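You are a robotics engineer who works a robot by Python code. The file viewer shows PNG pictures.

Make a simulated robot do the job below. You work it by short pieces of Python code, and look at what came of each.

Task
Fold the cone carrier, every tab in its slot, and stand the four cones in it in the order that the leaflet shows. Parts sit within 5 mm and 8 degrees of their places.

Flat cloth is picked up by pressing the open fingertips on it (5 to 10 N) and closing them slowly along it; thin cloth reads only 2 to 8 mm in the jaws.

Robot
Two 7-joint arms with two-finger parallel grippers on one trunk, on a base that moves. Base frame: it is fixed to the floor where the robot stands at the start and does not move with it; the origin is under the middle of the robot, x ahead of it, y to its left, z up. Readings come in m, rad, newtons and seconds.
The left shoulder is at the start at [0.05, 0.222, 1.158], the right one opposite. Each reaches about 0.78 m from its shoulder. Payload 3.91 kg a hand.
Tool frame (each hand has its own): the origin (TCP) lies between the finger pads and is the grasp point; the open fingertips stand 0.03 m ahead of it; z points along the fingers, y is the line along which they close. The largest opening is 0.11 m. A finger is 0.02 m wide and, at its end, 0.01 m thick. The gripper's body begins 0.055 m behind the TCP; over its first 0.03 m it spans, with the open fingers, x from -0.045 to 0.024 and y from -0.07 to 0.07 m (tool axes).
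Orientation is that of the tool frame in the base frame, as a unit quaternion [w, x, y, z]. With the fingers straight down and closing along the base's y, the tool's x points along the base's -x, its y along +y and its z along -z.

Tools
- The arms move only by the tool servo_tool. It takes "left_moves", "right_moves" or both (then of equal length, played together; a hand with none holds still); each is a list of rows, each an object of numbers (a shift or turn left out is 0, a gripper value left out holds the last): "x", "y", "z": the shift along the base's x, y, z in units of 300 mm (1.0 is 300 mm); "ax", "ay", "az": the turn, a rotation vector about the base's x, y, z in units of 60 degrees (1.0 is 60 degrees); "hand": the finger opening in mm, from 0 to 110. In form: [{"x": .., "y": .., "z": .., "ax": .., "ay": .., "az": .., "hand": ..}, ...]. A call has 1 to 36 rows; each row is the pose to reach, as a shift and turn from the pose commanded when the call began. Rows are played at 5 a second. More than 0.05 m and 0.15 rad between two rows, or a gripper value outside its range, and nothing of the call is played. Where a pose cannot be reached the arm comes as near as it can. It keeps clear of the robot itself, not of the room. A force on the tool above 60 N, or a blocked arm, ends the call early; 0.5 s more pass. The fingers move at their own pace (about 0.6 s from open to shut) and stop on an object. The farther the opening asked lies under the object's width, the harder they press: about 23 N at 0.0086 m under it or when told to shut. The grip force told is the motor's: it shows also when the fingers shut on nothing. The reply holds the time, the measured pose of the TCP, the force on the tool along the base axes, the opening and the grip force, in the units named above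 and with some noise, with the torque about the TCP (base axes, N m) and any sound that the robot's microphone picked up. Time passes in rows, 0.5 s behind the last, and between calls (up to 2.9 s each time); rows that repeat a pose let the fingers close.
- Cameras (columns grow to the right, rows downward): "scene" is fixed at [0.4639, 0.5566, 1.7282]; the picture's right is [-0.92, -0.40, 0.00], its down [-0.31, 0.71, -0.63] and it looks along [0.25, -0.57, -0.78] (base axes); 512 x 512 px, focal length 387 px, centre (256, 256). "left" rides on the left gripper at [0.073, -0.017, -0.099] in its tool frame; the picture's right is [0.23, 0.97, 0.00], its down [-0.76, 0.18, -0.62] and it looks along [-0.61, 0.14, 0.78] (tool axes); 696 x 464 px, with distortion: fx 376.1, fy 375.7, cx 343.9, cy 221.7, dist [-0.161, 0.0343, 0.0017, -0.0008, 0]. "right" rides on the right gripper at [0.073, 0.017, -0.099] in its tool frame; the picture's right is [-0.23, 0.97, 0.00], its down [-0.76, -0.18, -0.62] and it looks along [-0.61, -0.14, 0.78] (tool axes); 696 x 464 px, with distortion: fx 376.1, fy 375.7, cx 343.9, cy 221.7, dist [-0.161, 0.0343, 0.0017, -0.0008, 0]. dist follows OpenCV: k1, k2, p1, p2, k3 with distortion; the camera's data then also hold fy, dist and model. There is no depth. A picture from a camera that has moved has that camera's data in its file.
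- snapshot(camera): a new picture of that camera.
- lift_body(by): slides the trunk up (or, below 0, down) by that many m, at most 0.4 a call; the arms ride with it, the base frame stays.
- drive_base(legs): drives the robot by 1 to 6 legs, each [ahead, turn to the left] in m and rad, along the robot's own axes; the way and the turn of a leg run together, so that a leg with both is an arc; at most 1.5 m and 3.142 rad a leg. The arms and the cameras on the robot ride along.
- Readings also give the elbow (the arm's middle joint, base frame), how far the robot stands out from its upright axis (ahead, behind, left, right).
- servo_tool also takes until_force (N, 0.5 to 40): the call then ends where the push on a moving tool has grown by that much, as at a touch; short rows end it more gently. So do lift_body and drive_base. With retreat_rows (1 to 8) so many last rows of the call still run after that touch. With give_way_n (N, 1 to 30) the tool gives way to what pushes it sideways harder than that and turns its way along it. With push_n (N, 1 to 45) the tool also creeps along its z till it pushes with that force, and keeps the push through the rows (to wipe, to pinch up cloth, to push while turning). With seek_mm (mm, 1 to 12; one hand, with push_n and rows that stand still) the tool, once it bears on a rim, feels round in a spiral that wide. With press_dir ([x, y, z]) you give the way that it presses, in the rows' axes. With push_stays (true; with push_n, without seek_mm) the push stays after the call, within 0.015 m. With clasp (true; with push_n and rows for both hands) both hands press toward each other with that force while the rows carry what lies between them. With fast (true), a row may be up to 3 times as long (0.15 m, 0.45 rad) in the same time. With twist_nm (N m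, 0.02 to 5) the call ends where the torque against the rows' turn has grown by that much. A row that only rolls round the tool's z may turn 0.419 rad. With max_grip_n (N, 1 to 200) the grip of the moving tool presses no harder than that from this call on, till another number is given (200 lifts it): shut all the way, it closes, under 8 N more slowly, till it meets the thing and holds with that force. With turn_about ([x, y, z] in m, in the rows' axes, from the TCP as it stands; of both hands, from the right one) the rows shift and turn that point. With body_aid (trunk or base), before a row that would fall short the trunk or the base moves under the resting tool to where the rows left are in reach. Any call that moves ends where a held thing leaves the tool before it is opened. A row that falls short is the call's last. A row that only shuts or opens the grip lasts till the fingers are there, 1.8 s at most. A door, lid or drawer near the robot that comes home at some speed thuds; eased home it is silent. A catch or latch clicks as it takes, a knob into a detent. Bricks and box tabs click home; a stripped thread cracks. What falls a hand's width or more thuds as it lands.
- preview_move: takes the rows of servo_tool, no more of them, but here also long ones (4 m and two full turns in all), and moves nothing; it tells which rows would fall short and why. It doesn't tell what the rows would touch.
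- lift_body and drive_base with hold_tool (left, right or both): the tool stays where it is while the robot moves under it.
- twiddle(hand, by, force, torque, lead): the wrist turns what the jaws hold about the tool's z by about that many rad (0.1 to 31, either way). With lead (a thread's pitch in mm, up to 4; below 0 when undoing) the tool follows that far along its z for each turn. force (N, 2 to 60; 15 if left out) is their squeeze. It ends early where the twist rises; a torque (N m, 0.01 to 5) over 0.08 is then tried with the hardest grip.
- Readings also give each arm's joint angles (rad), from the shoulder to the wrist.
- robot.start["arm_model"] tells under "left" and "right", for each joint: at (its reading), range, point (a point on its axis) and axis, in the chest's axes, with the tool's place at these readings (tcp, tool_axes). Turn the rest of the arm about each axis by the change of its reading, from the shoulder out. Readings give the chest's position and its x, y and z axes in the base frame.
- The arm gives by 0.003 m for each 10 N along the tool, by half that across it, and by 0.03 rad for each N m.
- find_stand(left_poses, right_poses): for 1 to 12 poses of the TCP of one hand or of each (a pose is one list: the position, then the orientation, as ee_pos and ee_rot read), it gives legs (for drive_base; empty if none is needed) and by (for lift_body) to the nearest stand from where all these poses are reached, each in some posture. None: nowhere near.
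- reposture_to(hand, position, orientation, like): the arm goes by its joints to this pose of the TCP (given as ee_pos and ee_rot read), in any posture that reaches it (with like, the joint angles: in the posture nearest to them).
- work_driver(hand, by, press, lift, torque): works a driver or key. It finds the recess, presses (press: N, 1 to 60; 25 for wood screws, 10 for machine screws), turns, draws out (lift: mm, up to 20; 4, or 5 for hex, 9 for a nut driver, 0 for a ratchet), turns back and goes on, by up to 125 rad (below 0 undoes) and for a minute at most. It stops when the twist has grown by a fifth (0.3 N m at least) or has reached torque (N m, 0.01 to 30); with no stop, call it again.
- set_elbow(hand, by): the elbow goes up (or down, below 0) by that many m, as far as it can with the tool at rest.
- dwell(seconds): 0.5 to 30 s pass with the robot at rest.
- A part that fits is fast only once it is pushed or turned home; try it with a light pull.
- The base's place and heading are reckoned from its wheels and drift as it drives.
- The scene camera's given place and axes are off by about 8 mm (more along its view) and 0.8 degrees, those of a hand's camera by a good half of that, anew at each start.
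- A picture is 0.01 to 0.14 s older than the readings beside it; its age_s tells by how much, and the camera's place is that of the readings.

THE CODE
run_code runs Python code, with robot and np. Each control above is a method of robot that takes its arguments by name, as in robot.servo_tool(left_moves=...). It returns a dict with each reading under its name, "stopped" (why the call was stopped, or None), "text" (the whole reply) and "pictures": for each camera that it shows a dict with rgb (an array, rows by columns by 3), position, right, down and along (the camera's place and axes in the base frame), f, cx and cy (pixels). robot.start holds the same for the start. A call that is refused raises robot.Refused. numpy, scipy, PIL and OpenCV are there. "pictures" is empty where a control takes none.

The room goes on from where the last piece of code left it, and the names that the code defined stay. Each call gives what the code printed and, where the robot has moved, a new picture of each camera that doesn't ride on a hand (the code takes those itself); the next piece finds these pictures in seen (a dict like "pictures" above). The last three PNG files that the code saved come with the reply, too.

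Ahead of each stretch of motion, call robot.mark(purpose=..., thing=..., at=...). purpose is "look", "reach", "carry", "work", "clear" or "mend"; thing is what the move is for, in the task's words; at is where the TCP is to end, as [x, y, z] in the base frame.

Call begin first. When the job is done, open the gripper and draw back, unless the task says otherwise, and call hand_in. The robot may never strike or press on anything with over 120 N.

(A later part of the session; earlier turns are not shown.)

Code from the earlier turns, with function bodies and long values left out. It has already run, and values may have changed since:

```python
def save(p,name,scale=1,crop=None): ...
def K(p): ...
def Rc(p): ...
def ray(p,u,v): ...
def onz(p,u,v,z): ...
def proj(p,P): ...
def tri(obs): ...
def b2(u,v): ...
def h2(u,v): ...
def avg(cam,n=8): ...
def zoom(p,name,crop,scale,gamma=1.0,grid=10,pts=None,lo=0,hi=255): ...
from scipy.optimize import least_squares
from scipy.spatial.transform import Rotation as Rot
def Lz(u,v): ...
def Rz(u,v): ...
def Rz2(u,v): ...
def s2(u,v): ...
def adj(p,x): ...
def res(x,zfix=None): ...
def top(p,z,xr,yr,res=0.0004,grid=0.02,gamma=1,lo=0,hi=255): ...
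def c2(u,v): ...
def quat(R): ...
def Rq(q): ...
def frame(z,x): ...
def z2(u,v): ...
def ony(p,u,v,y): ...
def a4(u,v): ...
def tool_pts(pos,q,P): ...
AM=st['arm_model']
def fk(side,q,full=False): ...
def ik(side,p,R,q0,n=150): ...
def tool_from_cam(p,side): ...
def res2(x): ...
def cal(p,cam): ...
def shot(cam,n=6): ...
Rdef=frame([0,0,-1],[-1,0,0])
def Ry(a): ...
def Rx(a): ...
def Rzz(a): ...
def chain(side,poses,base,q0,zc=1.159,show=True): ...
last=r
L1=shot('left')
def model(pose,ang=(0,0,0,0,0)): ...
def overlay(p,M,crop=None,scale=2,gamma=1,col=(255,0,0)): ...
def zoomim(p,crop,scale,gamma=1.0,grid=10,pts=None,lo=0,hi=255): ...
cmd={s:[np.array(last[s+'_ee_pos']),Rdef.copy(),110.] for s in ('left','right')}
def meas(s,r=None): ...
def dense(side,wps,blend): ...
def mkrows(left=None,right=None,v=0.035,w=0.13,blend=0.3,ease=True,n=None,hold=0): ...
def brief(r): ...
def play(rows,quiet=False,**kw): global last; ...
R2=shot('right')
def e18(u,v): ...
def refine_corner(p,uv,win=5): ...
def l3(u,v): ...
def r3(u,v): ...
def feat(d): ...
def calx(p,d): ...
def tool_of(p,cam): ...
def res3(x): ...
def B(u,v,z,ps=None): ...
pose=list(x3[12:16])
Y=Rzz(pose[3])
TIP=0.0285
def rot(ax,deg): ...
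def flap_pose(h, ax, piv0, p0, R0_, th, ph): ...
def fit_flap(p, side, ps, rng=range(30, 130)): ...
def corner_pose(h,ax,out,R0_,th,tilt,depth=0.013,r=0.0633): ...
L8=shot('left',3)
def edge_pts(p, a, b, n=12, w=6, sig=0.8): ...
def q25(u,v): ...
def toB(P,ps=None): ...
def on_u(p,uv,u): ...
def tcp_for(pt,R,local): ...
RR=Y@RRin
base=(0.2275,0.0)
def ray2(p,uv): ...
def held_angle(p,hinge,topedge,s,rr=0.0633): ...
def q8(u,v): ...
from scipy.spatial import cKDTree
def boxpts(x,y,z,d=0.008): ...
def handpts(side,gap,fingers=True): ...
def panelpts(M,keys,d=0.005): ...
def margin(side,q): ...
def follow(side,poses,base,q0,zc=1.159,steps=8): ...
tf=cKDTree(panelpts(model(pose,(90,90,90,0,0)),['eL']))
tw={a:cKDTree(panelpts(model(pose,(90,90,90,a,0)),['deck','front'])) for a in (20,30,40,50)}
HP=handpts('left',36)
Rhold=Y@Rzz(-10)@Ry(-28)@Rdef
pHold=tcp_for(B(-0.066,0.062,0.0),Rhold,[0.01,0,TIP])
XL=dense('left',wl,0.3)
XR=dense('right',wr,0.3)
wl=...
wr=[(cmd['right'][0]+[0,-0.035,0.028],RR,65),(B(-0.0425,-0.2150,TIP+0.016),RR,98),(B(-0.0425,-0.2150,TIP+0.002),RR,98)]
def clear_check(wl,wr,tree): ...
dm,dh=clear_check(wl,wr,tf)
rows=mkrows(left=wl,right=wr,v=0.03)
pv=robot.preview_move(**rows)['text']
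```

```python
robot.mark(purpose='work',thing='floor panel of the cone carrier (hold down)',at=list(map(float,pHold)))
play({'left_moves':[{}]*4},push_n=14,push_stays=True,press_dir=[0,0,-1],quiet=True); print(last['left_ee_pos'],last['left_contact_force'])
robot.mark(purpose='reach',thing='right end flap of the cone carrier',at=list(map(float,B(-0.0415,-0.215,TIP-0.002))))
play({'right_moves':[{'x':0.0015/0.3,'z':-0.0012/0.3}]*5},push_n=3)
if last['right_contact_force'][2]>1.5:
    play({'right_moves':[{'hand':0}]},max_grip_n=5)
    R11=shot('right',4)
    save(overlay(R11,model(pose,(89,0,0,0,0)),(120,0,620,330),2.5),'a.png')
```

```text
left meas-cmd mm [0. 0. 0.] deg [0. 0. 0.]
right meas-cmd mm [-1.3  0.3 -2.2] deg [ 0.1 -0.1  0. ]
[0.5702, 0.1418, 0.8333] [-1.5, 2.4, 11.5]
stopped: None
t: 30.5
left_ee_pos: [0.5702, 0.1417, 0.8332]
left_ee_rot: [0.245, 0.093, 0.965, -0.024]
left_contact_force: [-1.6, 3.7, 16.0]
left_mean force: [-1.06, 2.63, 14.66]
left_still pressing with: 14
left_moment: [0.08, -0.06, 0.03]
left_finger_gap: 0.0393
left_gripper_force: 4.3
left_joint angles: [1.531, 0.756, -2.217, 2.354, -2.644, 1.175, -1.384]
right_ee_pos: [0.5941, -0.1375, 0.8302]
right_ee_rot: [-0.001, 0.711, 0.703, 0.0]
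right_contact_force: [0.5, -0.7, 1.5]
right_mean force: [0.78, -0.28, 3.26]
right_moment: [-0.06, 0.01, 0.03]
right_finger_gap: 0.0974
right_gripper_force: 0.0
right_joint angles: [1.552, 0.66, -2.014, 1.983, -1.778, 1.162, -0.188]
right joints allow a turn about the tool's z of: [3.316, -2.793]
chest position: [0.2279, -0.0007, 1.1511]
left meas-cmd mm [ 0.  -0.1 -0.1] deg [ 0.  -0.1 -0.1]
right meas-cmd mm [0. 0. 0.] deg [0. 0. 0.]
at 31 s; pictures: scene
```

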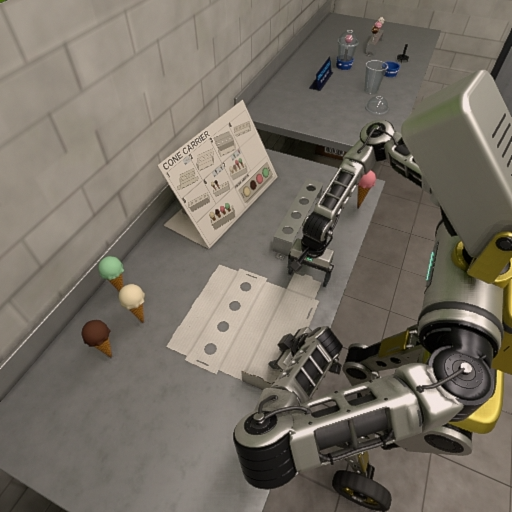

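```python
play({'right_moves':[{'hand':0}]},max_grip_n=5)
R11=shot('right',4)
save(overlay(R11,model(pose,(89,0,0,0,0)),(120,0,620,330),2.5),'a.png')
```

```text
stopped: None
t: 32.1
left_ee_pos: [0.5702, 0.1415, 0.8332]
left_ee_rot: [0.245, 0.093, 0.965, -0.024]
left_contact_force: [-1.3, 3.0, 14.7]
left_mean force: [-1.16, 2.94, 14.16]
left_still pressing with: 14
left_moment: [0.06, -0.02, 0.0]
left_finger_gap: 0.039
left_gripper_force: 3.2
left_joint angles: [1.531, 0.756, -2.215, 2.354, -2.644, 1.175, -1.384]
right_ee_pos: [0.5939, -0.1375, 0.8302]
right_ee_rot: [0.0, 0.711, 0.703, 0.0]
right_contact_force: [2.0, -0.5, 2.5]
right_mean force: [0.92, -0.39, 2.33]
right_moment: [-0.03, 0.03, -0.01]
right_finger_gap: 0.0853
right_gripper_force: 5.2
right_joint angles: [1.552, 0.66, -2.014, 1.984, -1.78, 1.164, -0.185]
right joints allow a turn about the tool's z of: [3.316, -2.793]
chest position: [0.228, -0.0007, 1.1511]
left meas-cmd mm [ 0.  -0.3 -0.1] deg [ 0.  -0.1 -0.1]
right meas-cmd mm [-0.2  0.   0. ] deg [-0.1 -0.1 -0. ]
at 32 s; pictures: scene, a.png
```

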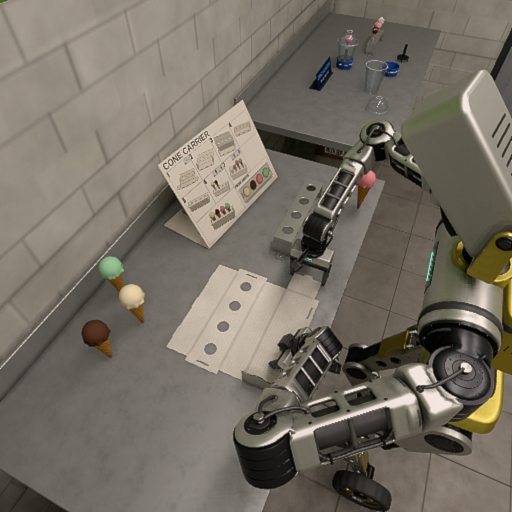

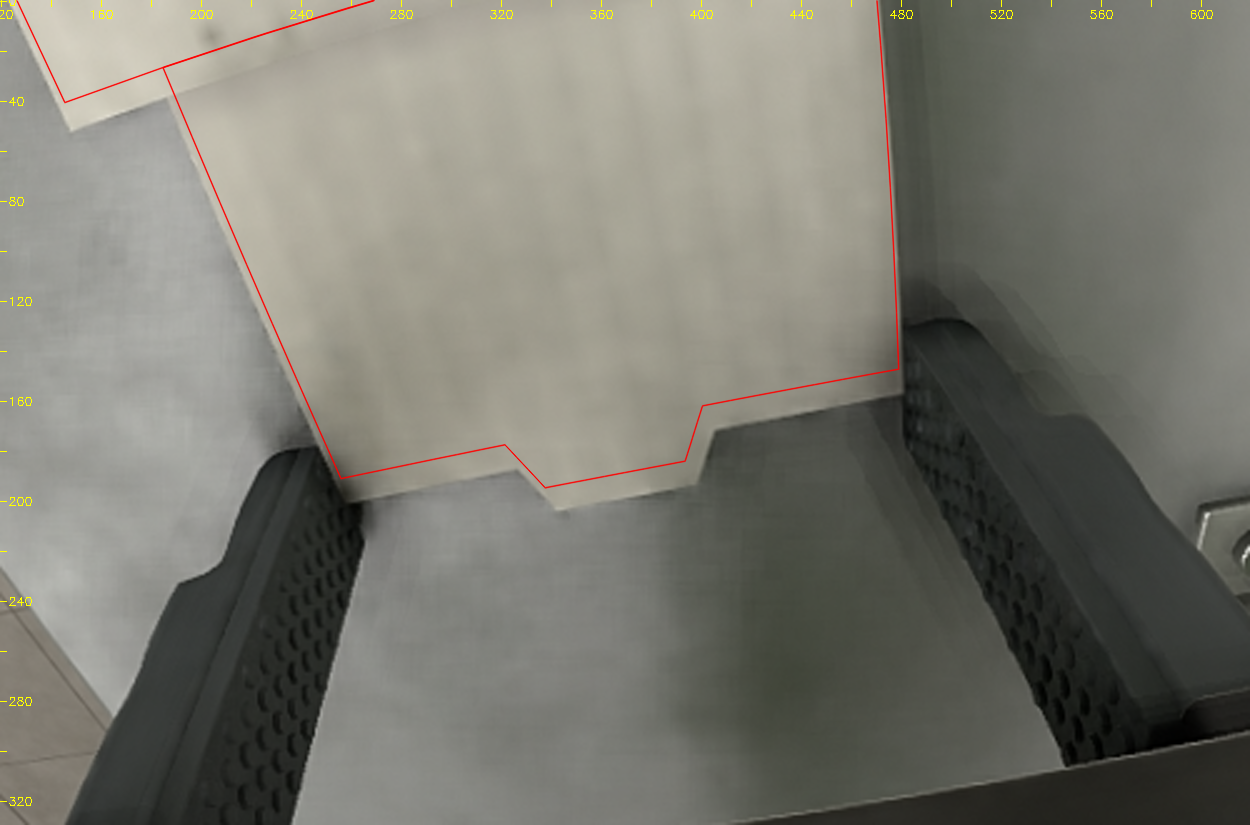

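```python
p_g=np.array([0.5940,-0.1375,0.8302]); cmd['right'][0]=p_g-[0,0,0.0008]
axR=-(Y@np.array([1.,0,0])); outR=-(Y@np.array([0,1.,0]))
hR=p_g-outR*0.0618+[0,0,-TIP+0.001]
def rpose(th):
    dl=np.interp(th,[0,38,55,75,95,180],[0,0,0.003,0.008,0.012,0.012])
    ths=np.linspace(0,th,60); dls=np.interp(ths,[0,38,55,75,95,180],[0,0,0.003,0.008,0.012,0.012])
    slip=sum((dls[i+1]-dls[i])*(rot(axR,ths[i])@outR) for i in range(59))
    c=hR+rot(axR,th)@outR*0.0633; c0=hR+outR*0.0633
    return p_g+(c-c0)-slip, cmd['right'][1]
RRg=cmd['right'][1].copy()
wp=[(rpose(t)[0],RRg) for t in np.linspace(0,125,26)[1:]]
robot.mark(purpose='work',thing='right end flap of the cone carrier (fold up and overfold)',at=list(map(float,rpose(133)[0])))
play(mkrows(right=wp,v=0.009,blend=0.2,hold=1))
R12=shot('right',4); a12=fit_flap(R12,'R',pose,range(30,170)); print(a12)
save(overlay(R12,model(pose,(89,125,0,0,0)),(120,0,620,330),2.5),'a.png')
```

```text
stopped: None
t: 36.1
left_ee_pos: [0.57, 0.1412, 0.8333]
left_ee_rot: [0.246, 0.089, 0.965, -0.024]
left_contact_force: [-0.9, 3.5, 13.6]
left_still pressing with: 14
left_moment: [0.12, -0.08, 0.0]
left_finger_gap: 0.0381
left_gripper_force: 4.0
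left_joint angles: [1.518, 0.75, -2.217, 2.346, -2.656, 1.176, -1.372]
right_ee_pos: [0.5956, -0.032, 0.8716]
right_ee_rot: [0.002, 0.711, 0.703, -0.001]
right_contact_force: [0.3, -1.3, 0.6]
right_moment: [-0.07, 0.02, 0.06]
right_finger_gap: 0.0854
right_gripper_force: 5.9
right_joint angles: [1.578, 0.34, -1.895, 1.857, -1.66, 1.264, -0.03]
right joints allow a turn about the tool's z of: [2.967, -2.967]
chest position: [0.2275, 0.0002, 1.1538]
left meas-cmd mm [-0.2 -0.6  0. ] deg [-0.1 -0.2  0.3]
right meas-cmd mm [0.4 1.2 0.1] deg [-0.3 -0.2  0. ]
(129, np.float64(73.83857674266577))
at 36 s; pictures: scene, a.png
```

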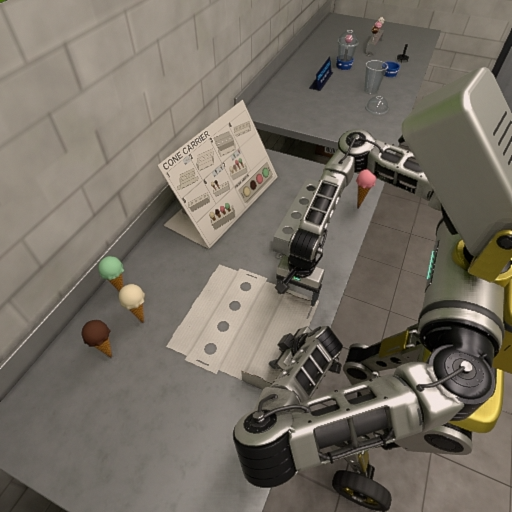

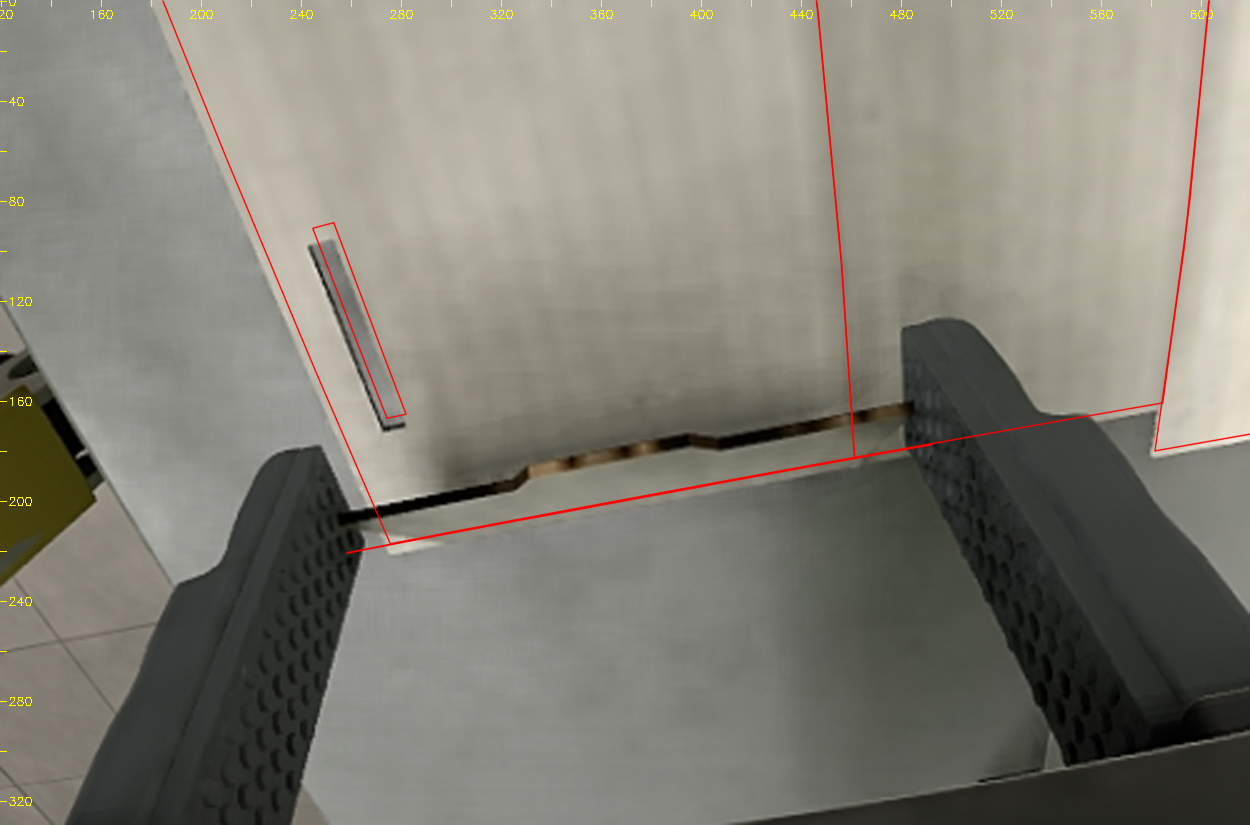

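```python
print('L',held_angle(L8,q8(490,540),q8(720,455),1),held_angle(L8,q8(490,540),q8(340,381),1))
print('R',held_angle(R12,q8(640,508),q8(430,507),-1),held_angle(R12,q8(640,508),q8(800,434),-1))
save(np.vstack([zoomim(L8,(200,130,470,245),4.5),zoomim(R12,(240,140,510,235),4.5)]),'a.png')
```

```text
L (np.float64(134.1858367387878), array([-0.0418,  0.1521, -0.001 ])) (np.float64(133.6574710078502), array([-0.0418,  0.1521, -0.001 ]))
R (np.float64(131.1613674072316), array([-0.0454, -0.1537, -0.001 ])) (np.float64(131.516130363789), array([-0.0454, -0.1537, -0.001 ]))
at 36 s; pictures: a.png
```

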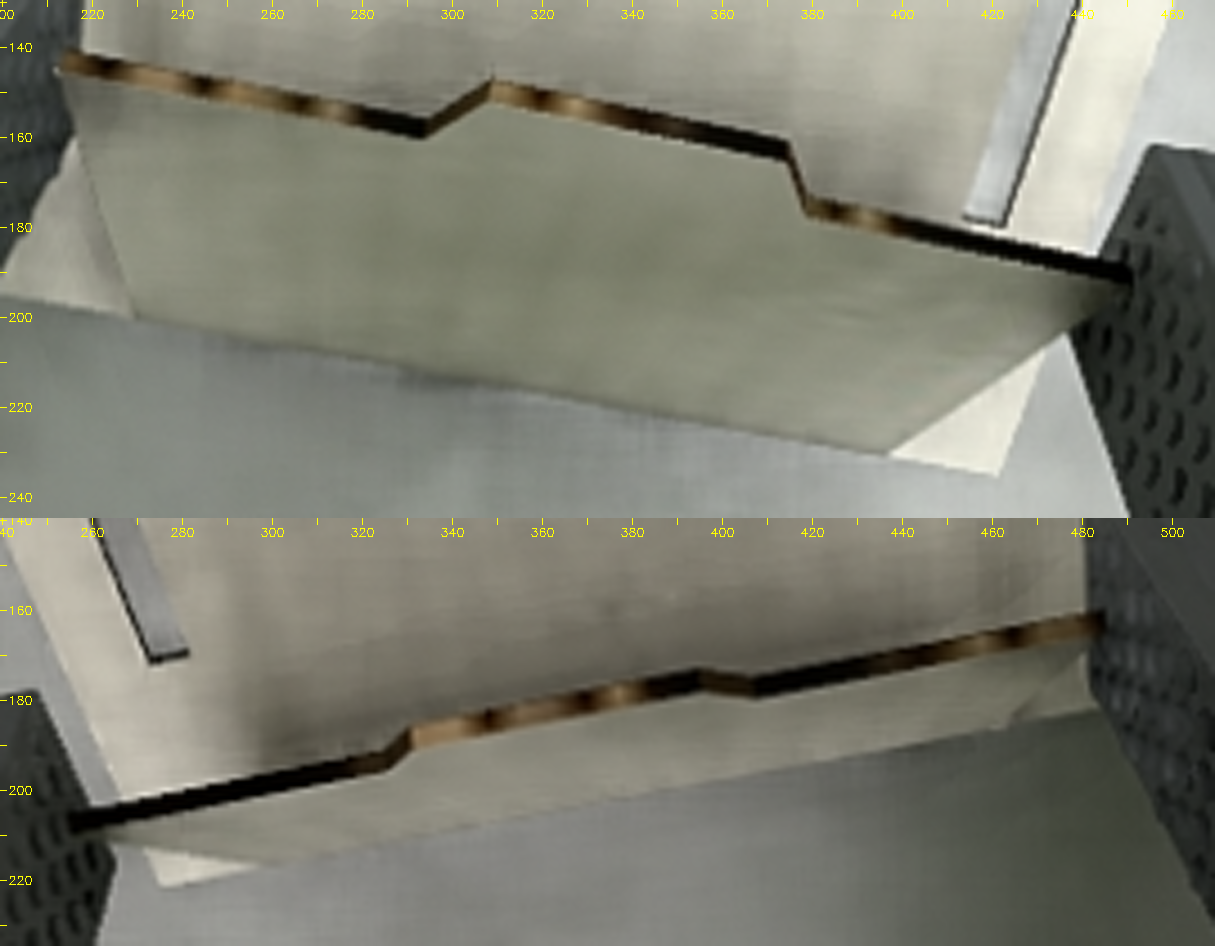

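```python
dv=(rot(axR,133.9)-rot(axR,131.3))@outR*0.0633
play(mkrows(right=[(cmd['right'][0]+dv,RRg)],n=1),quiet=True)
R13=shot('right',4)
play({'right_moves':[{'hand':98}]},quiet=True)
R14=shot('right',4)
save(zoomim(R13,(240,140,510,235),4.5),'a.png'); save(overlay(R14,model(pose,(89,89,0,0,0)),(120,50,620,380),2.5),'b.png')
```

```text
left meas-cmd mm [-0.2 -0.6  0. ] deg [-0.1 -0.2  0.3]
right meas-cmd mm [ 1.8  1.8 -1.6] deg [-0.2 -0.2  0. ]
left meas-cmd mm [-0.2 -0.6  0. ] deg [-0.1 -0.2  0.3]
right meas-cmd mm [ 1.6  2.1 -2.1] deg [0.4 0.1 0.1]
at 38 s; pictures: scene, a.png, b.png
```

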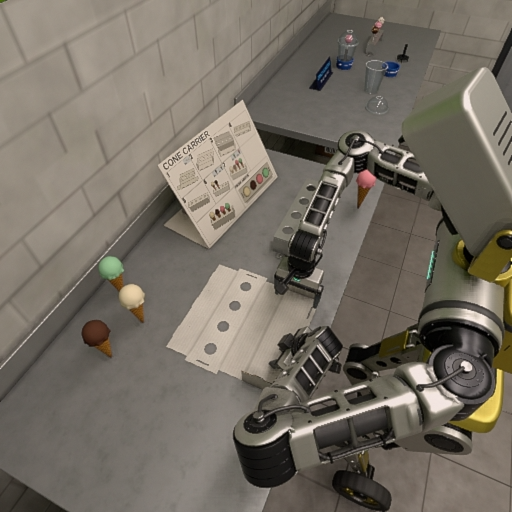

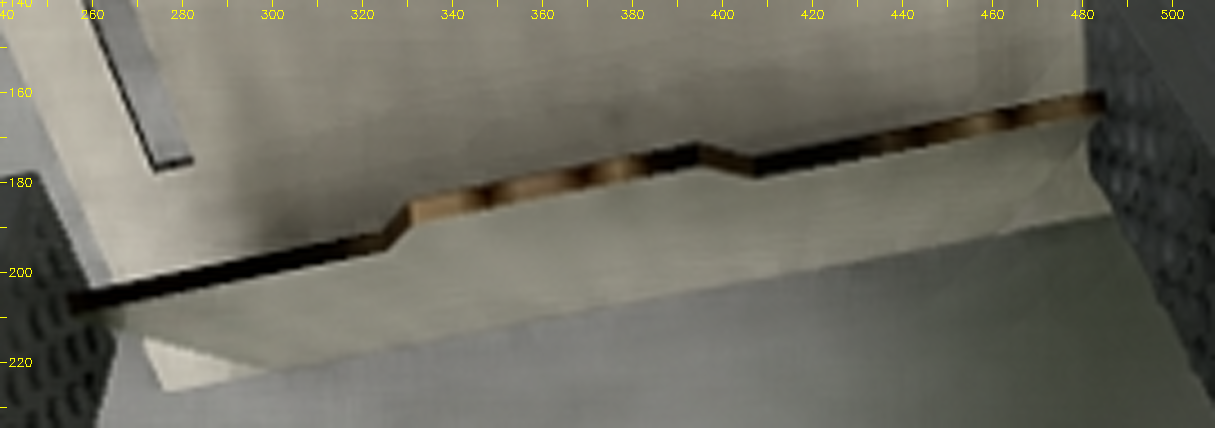

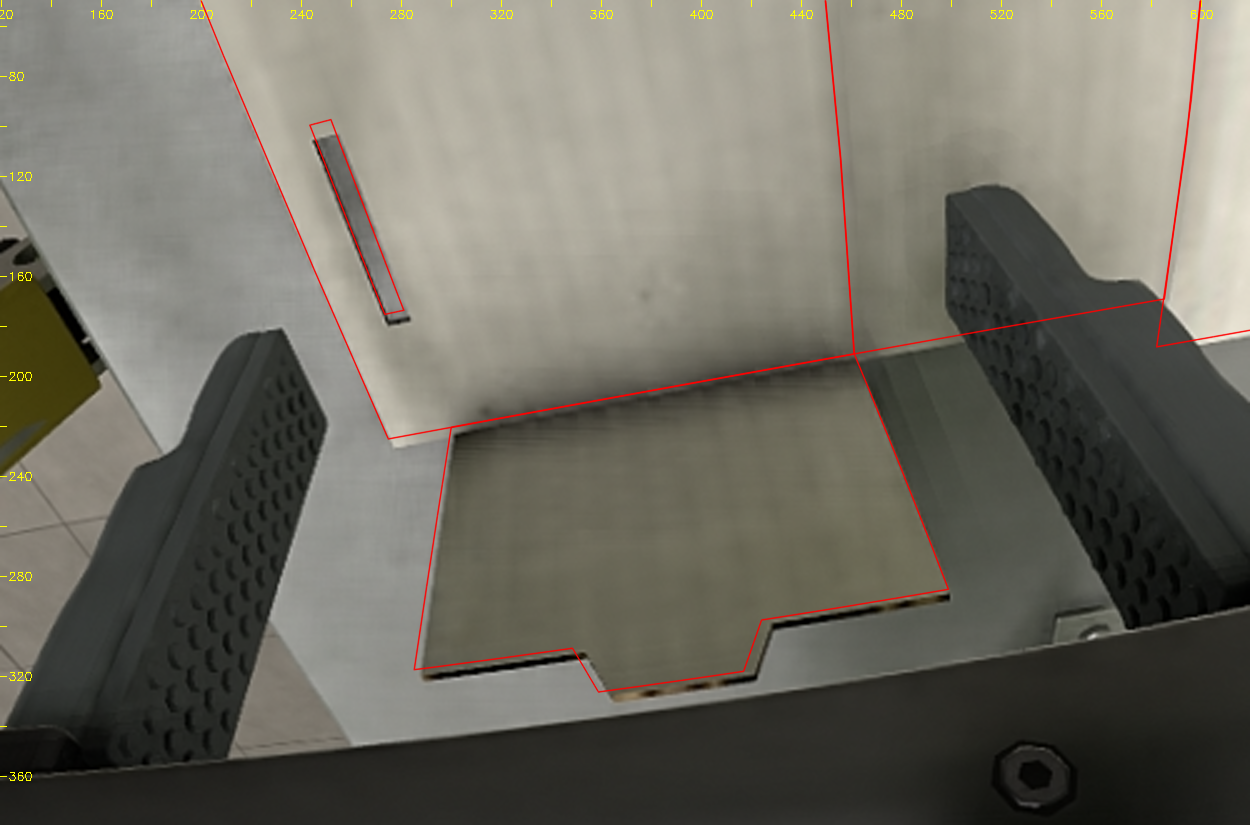

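```python
def q14(u,v): return np.array([120+u/2.5-.5,50+v/2.5-.5])
far=edge_pts(R14,q14(865,378),q14(940,580),w=3); near=edge_pts(R14,q14(451,460),q14(426,655),w=3)
def line_angle(p,uvs,u,s):
    X=np.array([on_u(p,q,u) for q in uvs]); k=np.polyfit(X[:,2],s*X[:,1],1); return 90-np.degrees(np.arctan(k[0])),k[1]
print(line_angle(R14,far,0.0,-1),line_angle(R14,near,-0.085,-1))
save(zoomim(R14,(270,180,520,340),5,pts=np.vstack([far,near])),'a.png')
L15=shot('left',4)
save(zoomim(L15,(480,70,696,350),4),'b.png')
```

```text
(np.float64(89.41576833099641), np.float64(0.14997990354819685)) (np.float64(88.00966119416009), np.float64(0.1506071559212659))
at 38 s; pictures: a.png, b.png
```

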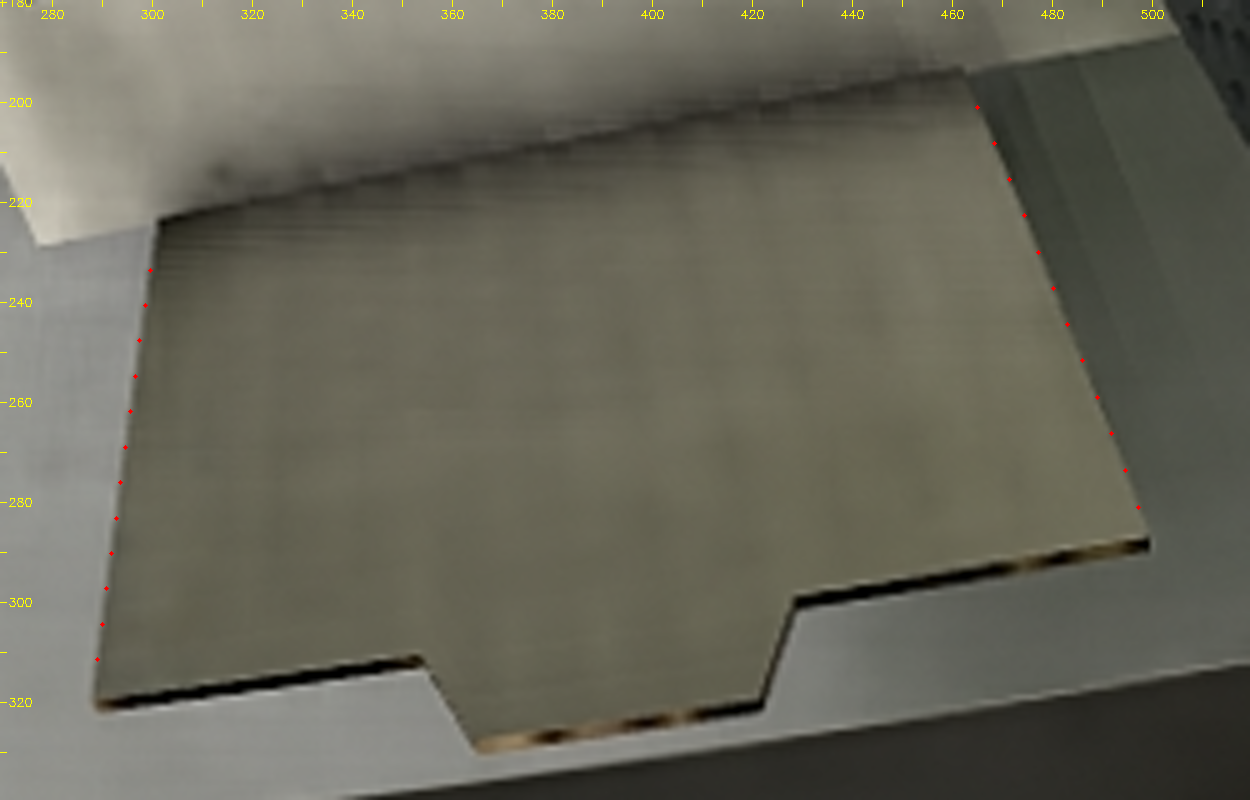

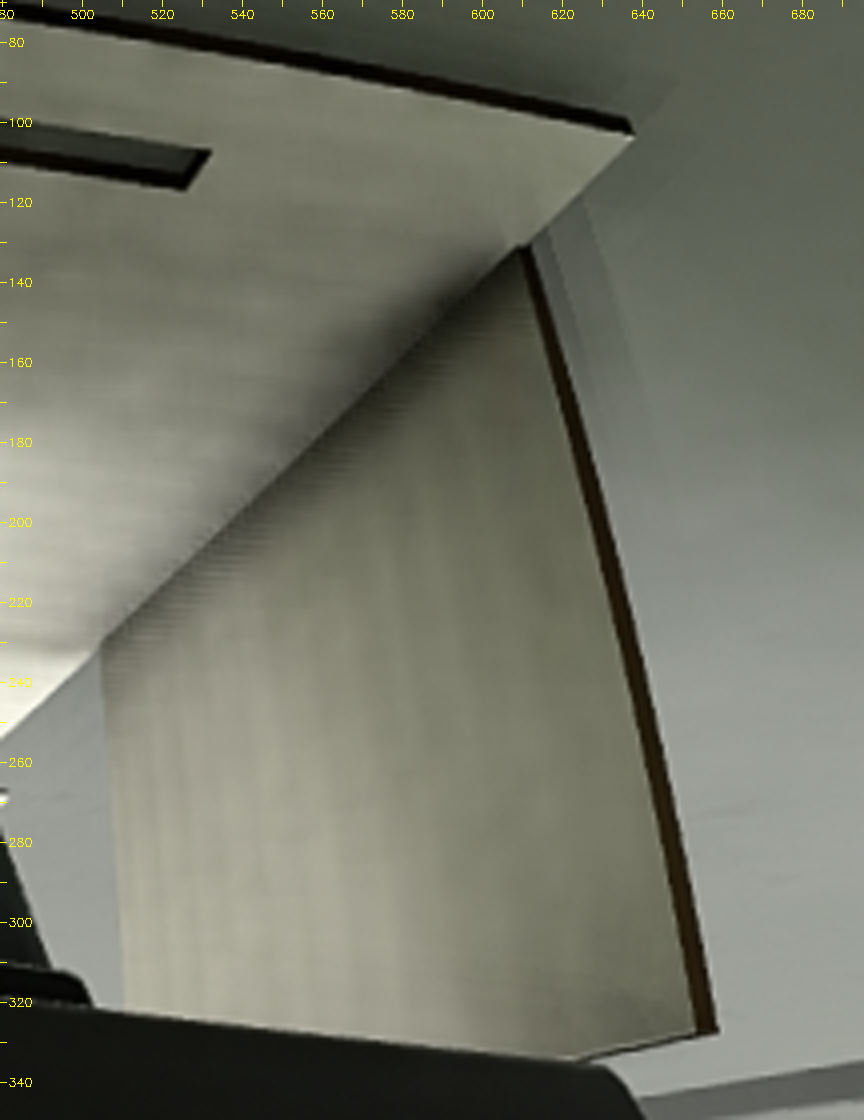

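```python
def zq(crop,s): return lambda u,v: np.array([crop[0]+u/s-.5,crop[1]+v/s-.5])
def pnp_flap(p,items,s):
    def f(x):
        ps=[pose[0]+x[0],pose[1]+x[1],pose[2]+x[2],pose[3]+x[3]]; q=adj(p,np.r_[0,0,0,x[5:7],0]); r=[]
        for (u,v,rr),uv in items:
            P=B(u,s*(v+rr*np.cos(np.radians(x[4]))),rr*np.sin(np.radians(x[4])),ps); r+=list((proj(q,P)[0]-uv)/0.7)
        return np.r_[r,x[:3]/0.004,x[3]/0.7,x[5:7]/0.004]
    so=least_squares(f,[0,0,0,0,89,0,0]); return so.x,np.sqrt(np.diag(np.linalg.inv(so.jac.T@so.jac)))[4],so.cost
z=zq((270,180),5)
print(pnp_flap(R14,[((-0.0996,0.1496,0),z(39,246)),((-0.0856,0.1489,0),z(158,218)),((0,0.1489,0),z(965,68)),((-0.0856,0.1489,0.0625),z(96,700)),((0,0.1489,0.0625),z(1149,538))],-1))
z=zq((480,70),4)
print(pnp_flap(L15,[((-0.0996,0.1496,0),z(636,134)),((-0.0856,0.1489,0),z(519,247)),((0,0.1489,0),z(102,642)),((-0.0856,0.1489,0.0625),z(697,1031))],1))
```

```text
(array([-0.    , -0.0024,  0.0002,  0.2547, 88.3319,  0.0004, -0.0014]), np.float64(0.45832635497505914), np.float64(0.9380672485531356))
(array([-0.0011, -0.001 , -0.0006,  0.3935, 88.9515,  0.0001, -0.0019]), np.float64(0.3864194965666674), np.float64(1.065959348265591))
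at 38 s; pictures: none, as the robot has not moved
```

```python
R2c=cal(R2['raw'],'right'); L1c=cal(L1['raw'],'left')
save(np.hstack([top(R2c,pose[2],(0.68,0.78),(-0.10,-0.04),res=0.0001,grid=0.005),top(R14,pose[2],(0.52,0.62),(-0.09,0.0),res=0.0001,grid=0.005)]),'a.png')
save(zoomim(R2c,(560,120,696,210),9),'b.png')
save(top(L1c,pose[2],(0.69,0.88),(0.10,0.26),res=0.0002,grid=0.01),'c.png')
```

```text
at 38 s; pictures: a.png, b.png, c.png
```

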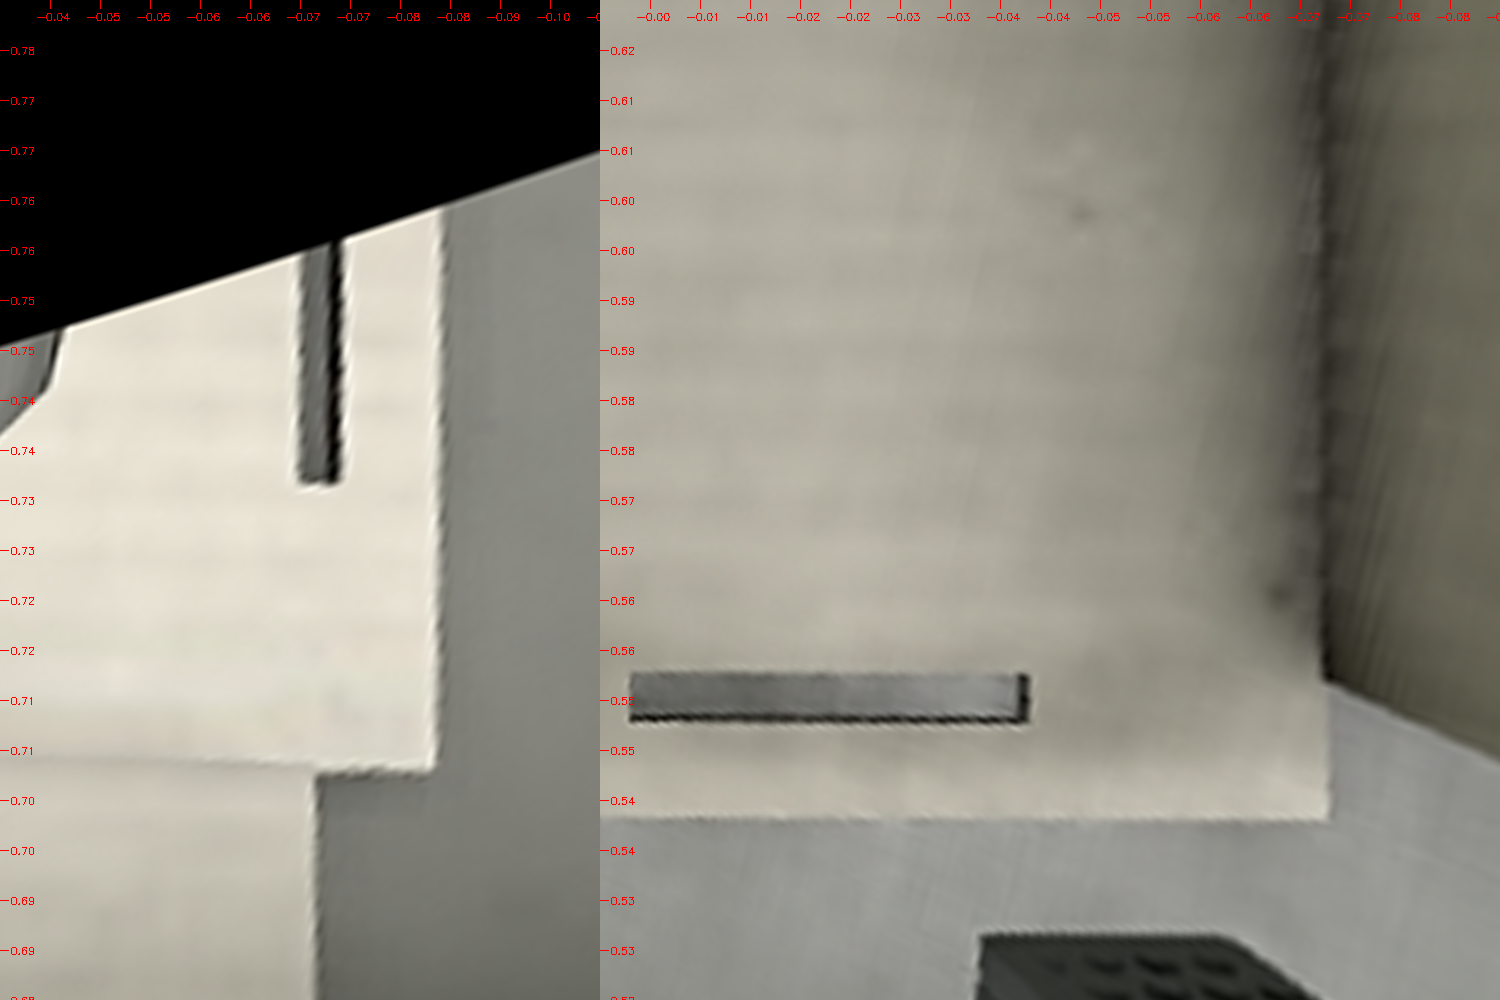

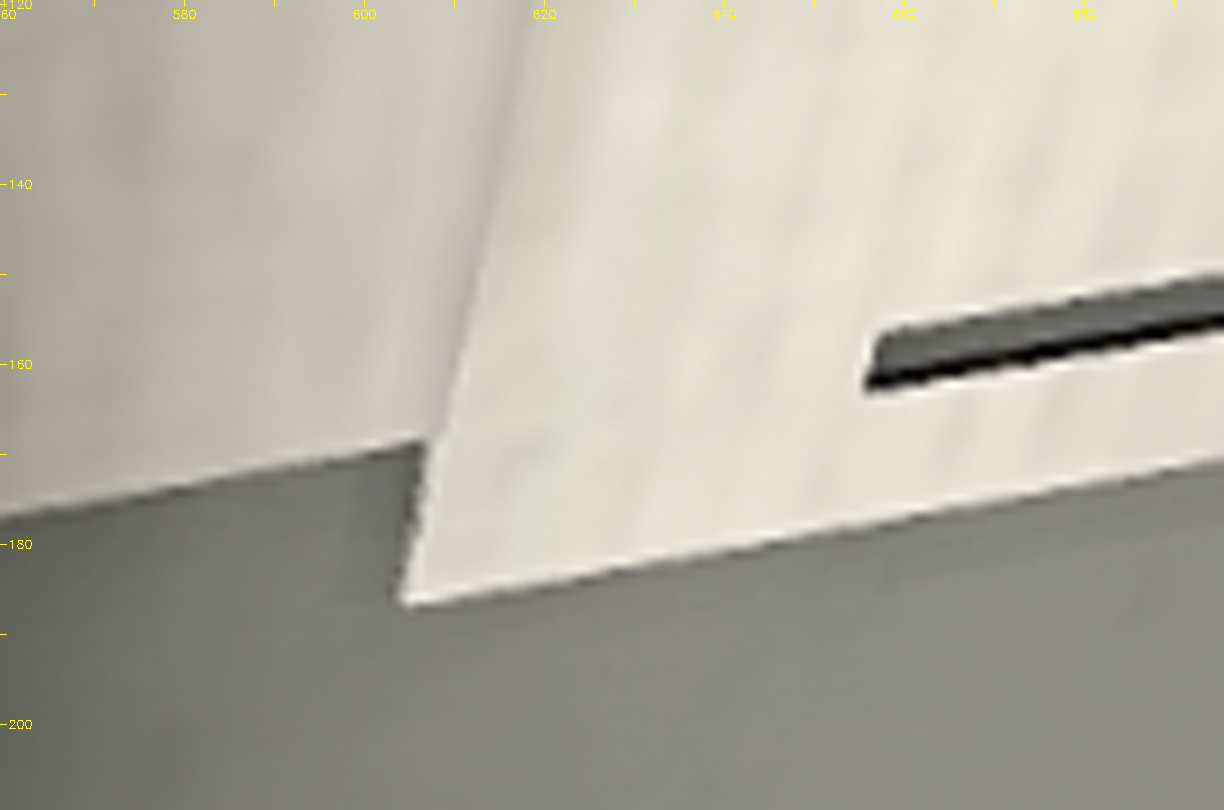

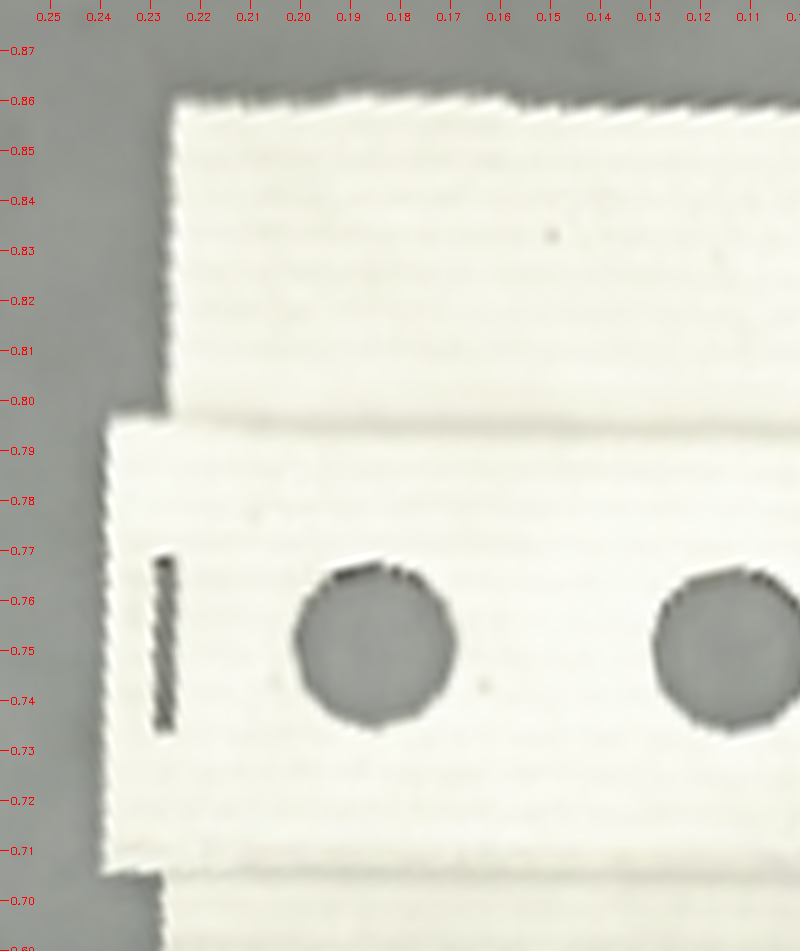

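```python
pose=[pose[0]-0.0003,pose[1]-0.0018,pose[2]-0.0004,-0.5]; Y=Rzz(pose[3])
for s in ('right',): cmd[s][0]=cmd[s][0]+np.array([0.0012,0.0012,-0.001])
UH=0.0656+0.0456
tfl=cKDTree(panelpts(model(pose,(89,88.4,0,0,0)),['eL','eR']))
wr=[(B(0.02,-0.095,0.075),Y@Rzz(-65)@Rdef,75),(B(UH,-0.072,TIP+0.03),Y@Rdef,60),(B(UH,-0.072,TIP+0.008),Y@Rdef,60)]
def check(side,wps,tree,other=True,blend=0.3):
    X=dense(side,wps,blend); o='left' if side=='right' else 'right'; V=cKDTree(handpts(o,max(cmd[o][2],5))@cmd[o][1].T+cmd[o][0]); dm=[];dh=[]
    for a in X[::10]:
        W=handpts(side,a[6])@(Rot.from_rotvec(a[3:6]).as_matrix()@cmd[side][1]).T+a[:3]; dm.append(tree.query(W)[0].min()); dh.append(V.query(W)[0].min())
    return np.array(dm),np.array(dh)
dm,dh=check('right',wr,tfl); print(dm.round(3),dh.round(3))
rows=mkrows(right=wr,v=0.03); pv=robot.preview_move(**rows)['text']; print(pv)
if dm.min()>0.01 and dh.min()>0.012 and pv.startswith('every'):
    robot.mark(purpose='reach',thing='deck of the cone carrier (by two holes)',at=list(map(float,B(UH,-0.072,TIP-0.002))))
    play(rows)
    R16=shot('right',4); save(overlay(R16,model(pose,(89,88.4,0,0,0)),(120,0,620,330),2.5),'a.png')
```

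```text
[0.034 0.032 0.03  0.029 0.027 0.025 0.025 0.023 0.03  0.043 0.061 0.078 0.09  0.097 0.098 0.096 0.095 0.093 0.092] [0.041 0.043 0.046 0.05  0.053 0.056 0.057 0.058 0.061 0.067 0.077 0.083 0.085 0.087 0.086 0.085 0.083 0.082 0.081]
every row is in reach
stopped: None
t: 41.2
left_ee_pos: [0.57, 0.1411, 0.8333]
left_ee_rot: [0.246, 0.089, 0.965, -0.024]
left_contact_force: [-1.3, 2.9, 13.6]
left_still pressing with: 14
left_moment: [0.08, -0.08, 0.03]
left_finger_gap: 0.0378
left_gripper_force: 4.3
left_joint angles: [1.518, 0.75, -2.217, 2.346, -2.656, 1.176, -1.372]
right_ee_pos: [0.7484, 0.0046, 0.8399]
right_ee_rot: [0.003, 0.005, 1.0, 0.002]
right_contact_force: [0.2, 1.2, 0.2]
right_moment: [0.0, -0.01, 0.01]
right_finger_gap: 0.061
right_gripper_force: 0.0
right_joint angles: [1.435, 0.026, -1.819, 0.967, -1.541, 1.283, -2.176]
right joints allow a turn about the tool's z of: [5.236, -0.698]
chest position: [0.2275, 0.0003, 1.1538]
left meas-cmd mm [-0.2 -0.7  0. ] deg [-0.1 -0.2  0.3]
right meas-cmd mm [-1.2  0.4  0.6] deg [ 0.2 -0.3 -0.1]
at 41 s; pictures: scene, a.png
```

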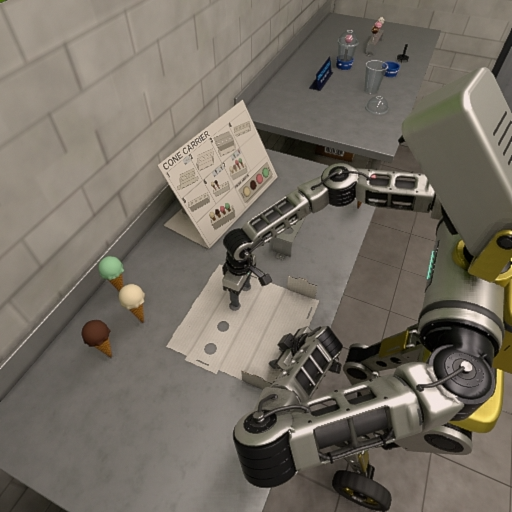

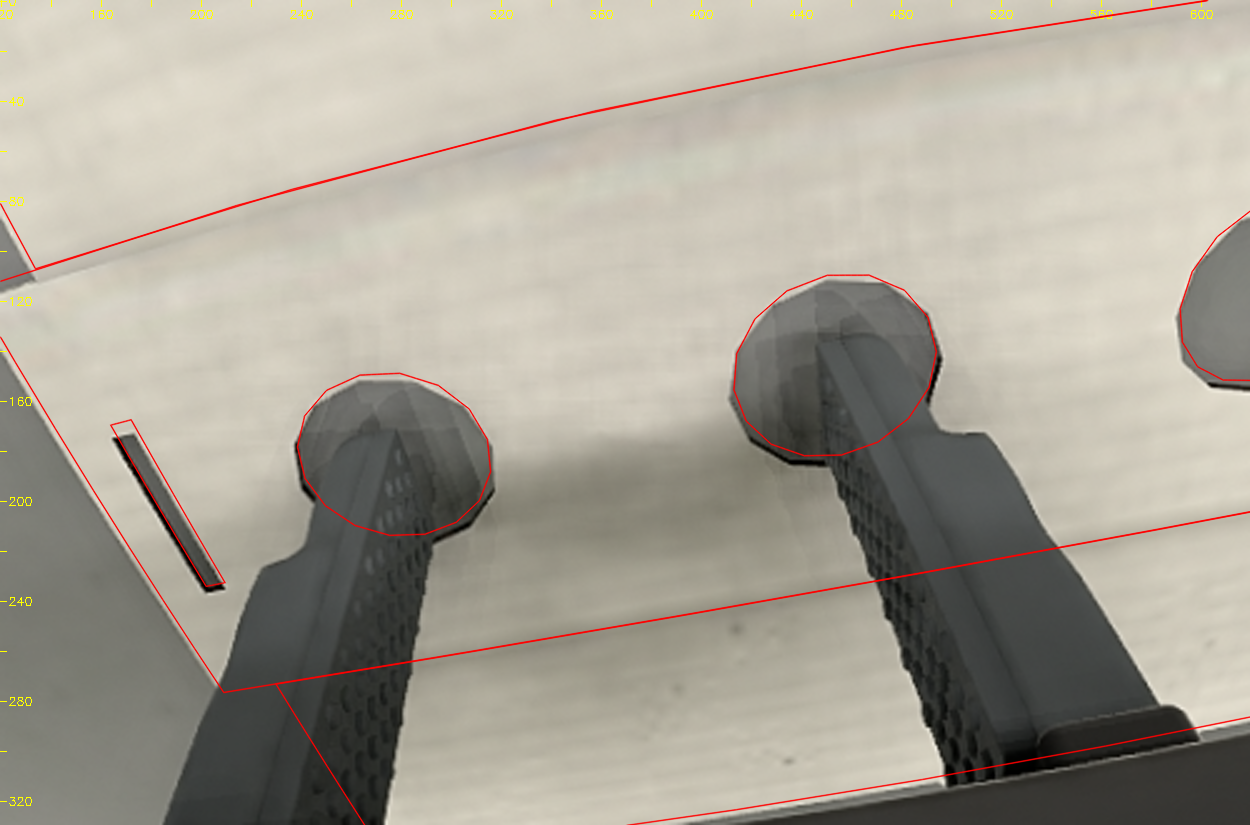

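```python
play(mkrows(right=[(cmd['right'][0]+[0.002,-0.0003,-0.0085],cmd['right'][1])],n=2),quiet=True)
play({'right_moves':[{}]*4},push_n=3,quiet=True); print(last['right_ee_pos'],last['right_mean force'])
if last['right_mean force'][2]>1.2 and last['right_ee_pos'][2]<0.8309:
    play({'right_moves':[{'hand':0}]},max_grip_n=10)
R17=shot('right',4); save(overlay(R17,model(pose,(89,88.4,0,0,0)),(120,0,620,330),2.5),'a.png')
```

```text
left meas-cmd mm [-0.2 -0.7  0. ] deg [-0.1 -0.2  0.3]
right meas-cmd mm [-1.6  0.2  1.5] deg [ 0.1 -0.3 -0.1]
left meas-cmd mm [-0.2 -0.7  0. ] deg [-0.1 -0.2  0.3]
right meas-cmd mm [0. 0. 0.] deg [0. 0. 0.]
[0.7515, 0.0045, 0.8299] [0.47, -0.12, 1.5]
stopped: None
t: 45.1
left_ee_pos: [0.5701, 0.1412, 0.8333]
left_ee_rot: [0.247, 0.088, 0.965, -0.024]
left_contact_force: [-0.8, 1.7, 13.6]
left_mean force: [-0.7, 2.04, 13.93]
left_still pressing with: 14
left_moment: [0.11, -0.07, 0.02]
left_finger_gap: 0.0378
left_gripper_force: 3.7
left_joint angles: [1.517, 0.75, -2.215, 2.346, -2.658, 1.176, -1.37]
right_ee_pos: [0.7517, 0.0043, 0.8299]
right_ee_rot: [0.0, 0.004, 1.0, -0.001]
right_contact_force: [-1.8, -0.6, 4.1]
right_mean force: [-0.24, -0.73, 3.68]
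right_moment: [0.05, 0.13, 0.05]
right_finger_gap: 0.045
right_gripper_force: 8.2
right_joint angles: [1.414, 0.007, -1.824, 0.92, -1.545, 1.276, -2.204]
right joints allow a turn about the tool's z of: [5.236, -0.698]
chest position: [0.2272, 0.0003, 1.1538]
left meas-cmd mm [-0.1 -0.6  0. ] deg [-0.1 -0.3  0.5]
right meas-cmd mm [ 0.2 -0.2  0. ] deg [-0.1  0.3  0.2]
at 45 s; pictures: scene, a.png
```

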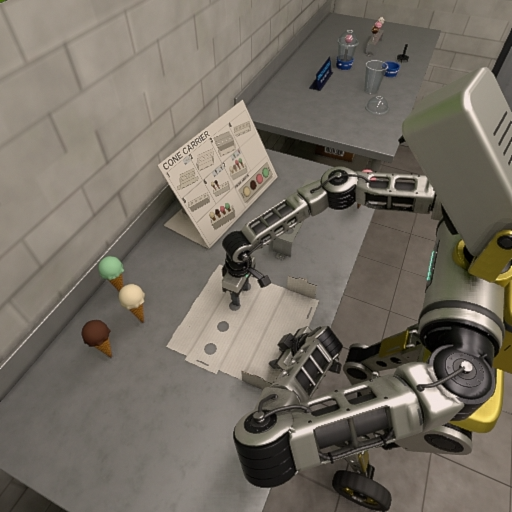

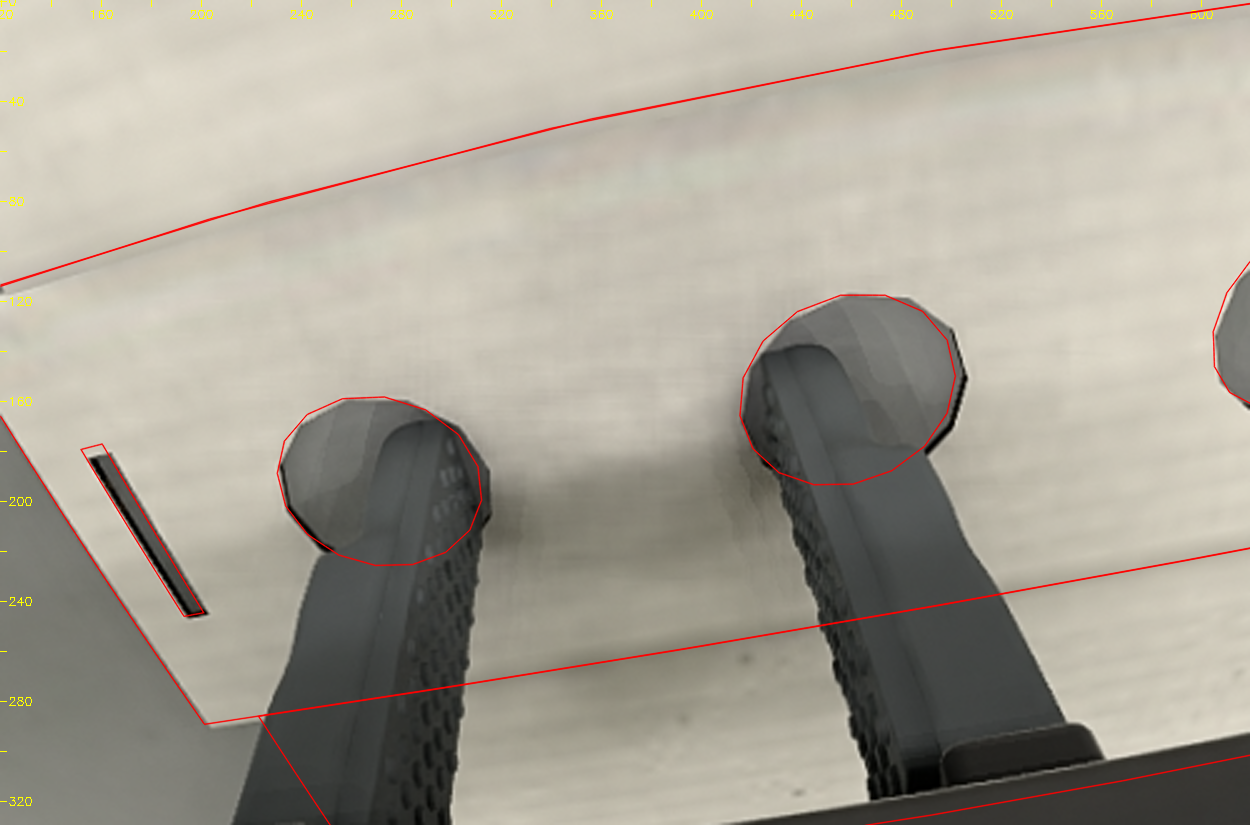

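```python
pg=np.array([0.7516,0.0044,0.8299]); Rg=Y@Rdef
cmd['right'][0]=pg-[0,0,0.0011]; cmd['right'][1]=meas('right')[1]; Rg=cmd['right'][1].copy()
axB=-(Y@np.array([0,1.,0])); eu=Y@np.array([1.,0,0])
h1p=pg-eu*0.1115+[0,0,-TIP+0.001]
def hpose(a1,a2,ph):
    piv0=pg+eu*0.009+[0,0,-TIP+0.001]; s=(piv0-h1p)@eu-0.0656
    piv=h1p+rot(axB,a1)@eu*0.0656+rot(axB,a1+a2)@eu*s
    return piv+rot(axB,ph)@(pg-piv0), rot(axB,ph)@Rg
def hplan(a1):
    a2=min(15,0.4*a1); d=a1+a2; ph=np.interp(d,[0,45,60,103],[0,45,55,62]); return hpose(a1,a2,ph)
wr=[hplan(a) for a in np.linspace(0,87,19)[1:]]
dm,dh=check('right',wr,tfl,blend=0.2); print(dm.min(),dh.min())
rows=mkrows(right=wr,v=0.014,w=0.09,blend=0.2); print(len(rows['right_moves']),robot.preview_move(**rows)['text'])
chain('right',wr[5::4],base,last['right_joint angles'],zc=1.154)
```

```text
0.048401365480938936 0.00438644179899823
19 every row is in reach
right [0.714 0.005 0.885] [ 1.63  0.15 -2.06  1.74 -2.36  1.23 -1.23] err 0.0000 elbow [ 0.57 -0.25  1.16]
right [0.681 0.005 0.909] [ 1.64  0.1  -2.12  1.94 -2.62  1.49 -0.97] err 0.0001 elbow [ 0.58 -0.24  1.17]
right [0.644 0.005 0.924] [ 1.65  0.06 -2.12  2.07 -2.64  1.66 -0.89] err 0.0000 elbow [ 0.58 -0.22  1.17]
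right [0.604 0.006 0.927] [ 1.62 -0.01 -2.14  2.16 -2.67  1.84 -0.8 ] err 0.0000 elbow [ 0.58 -0.2   1.16]
at 45 s; pictures: scene
```

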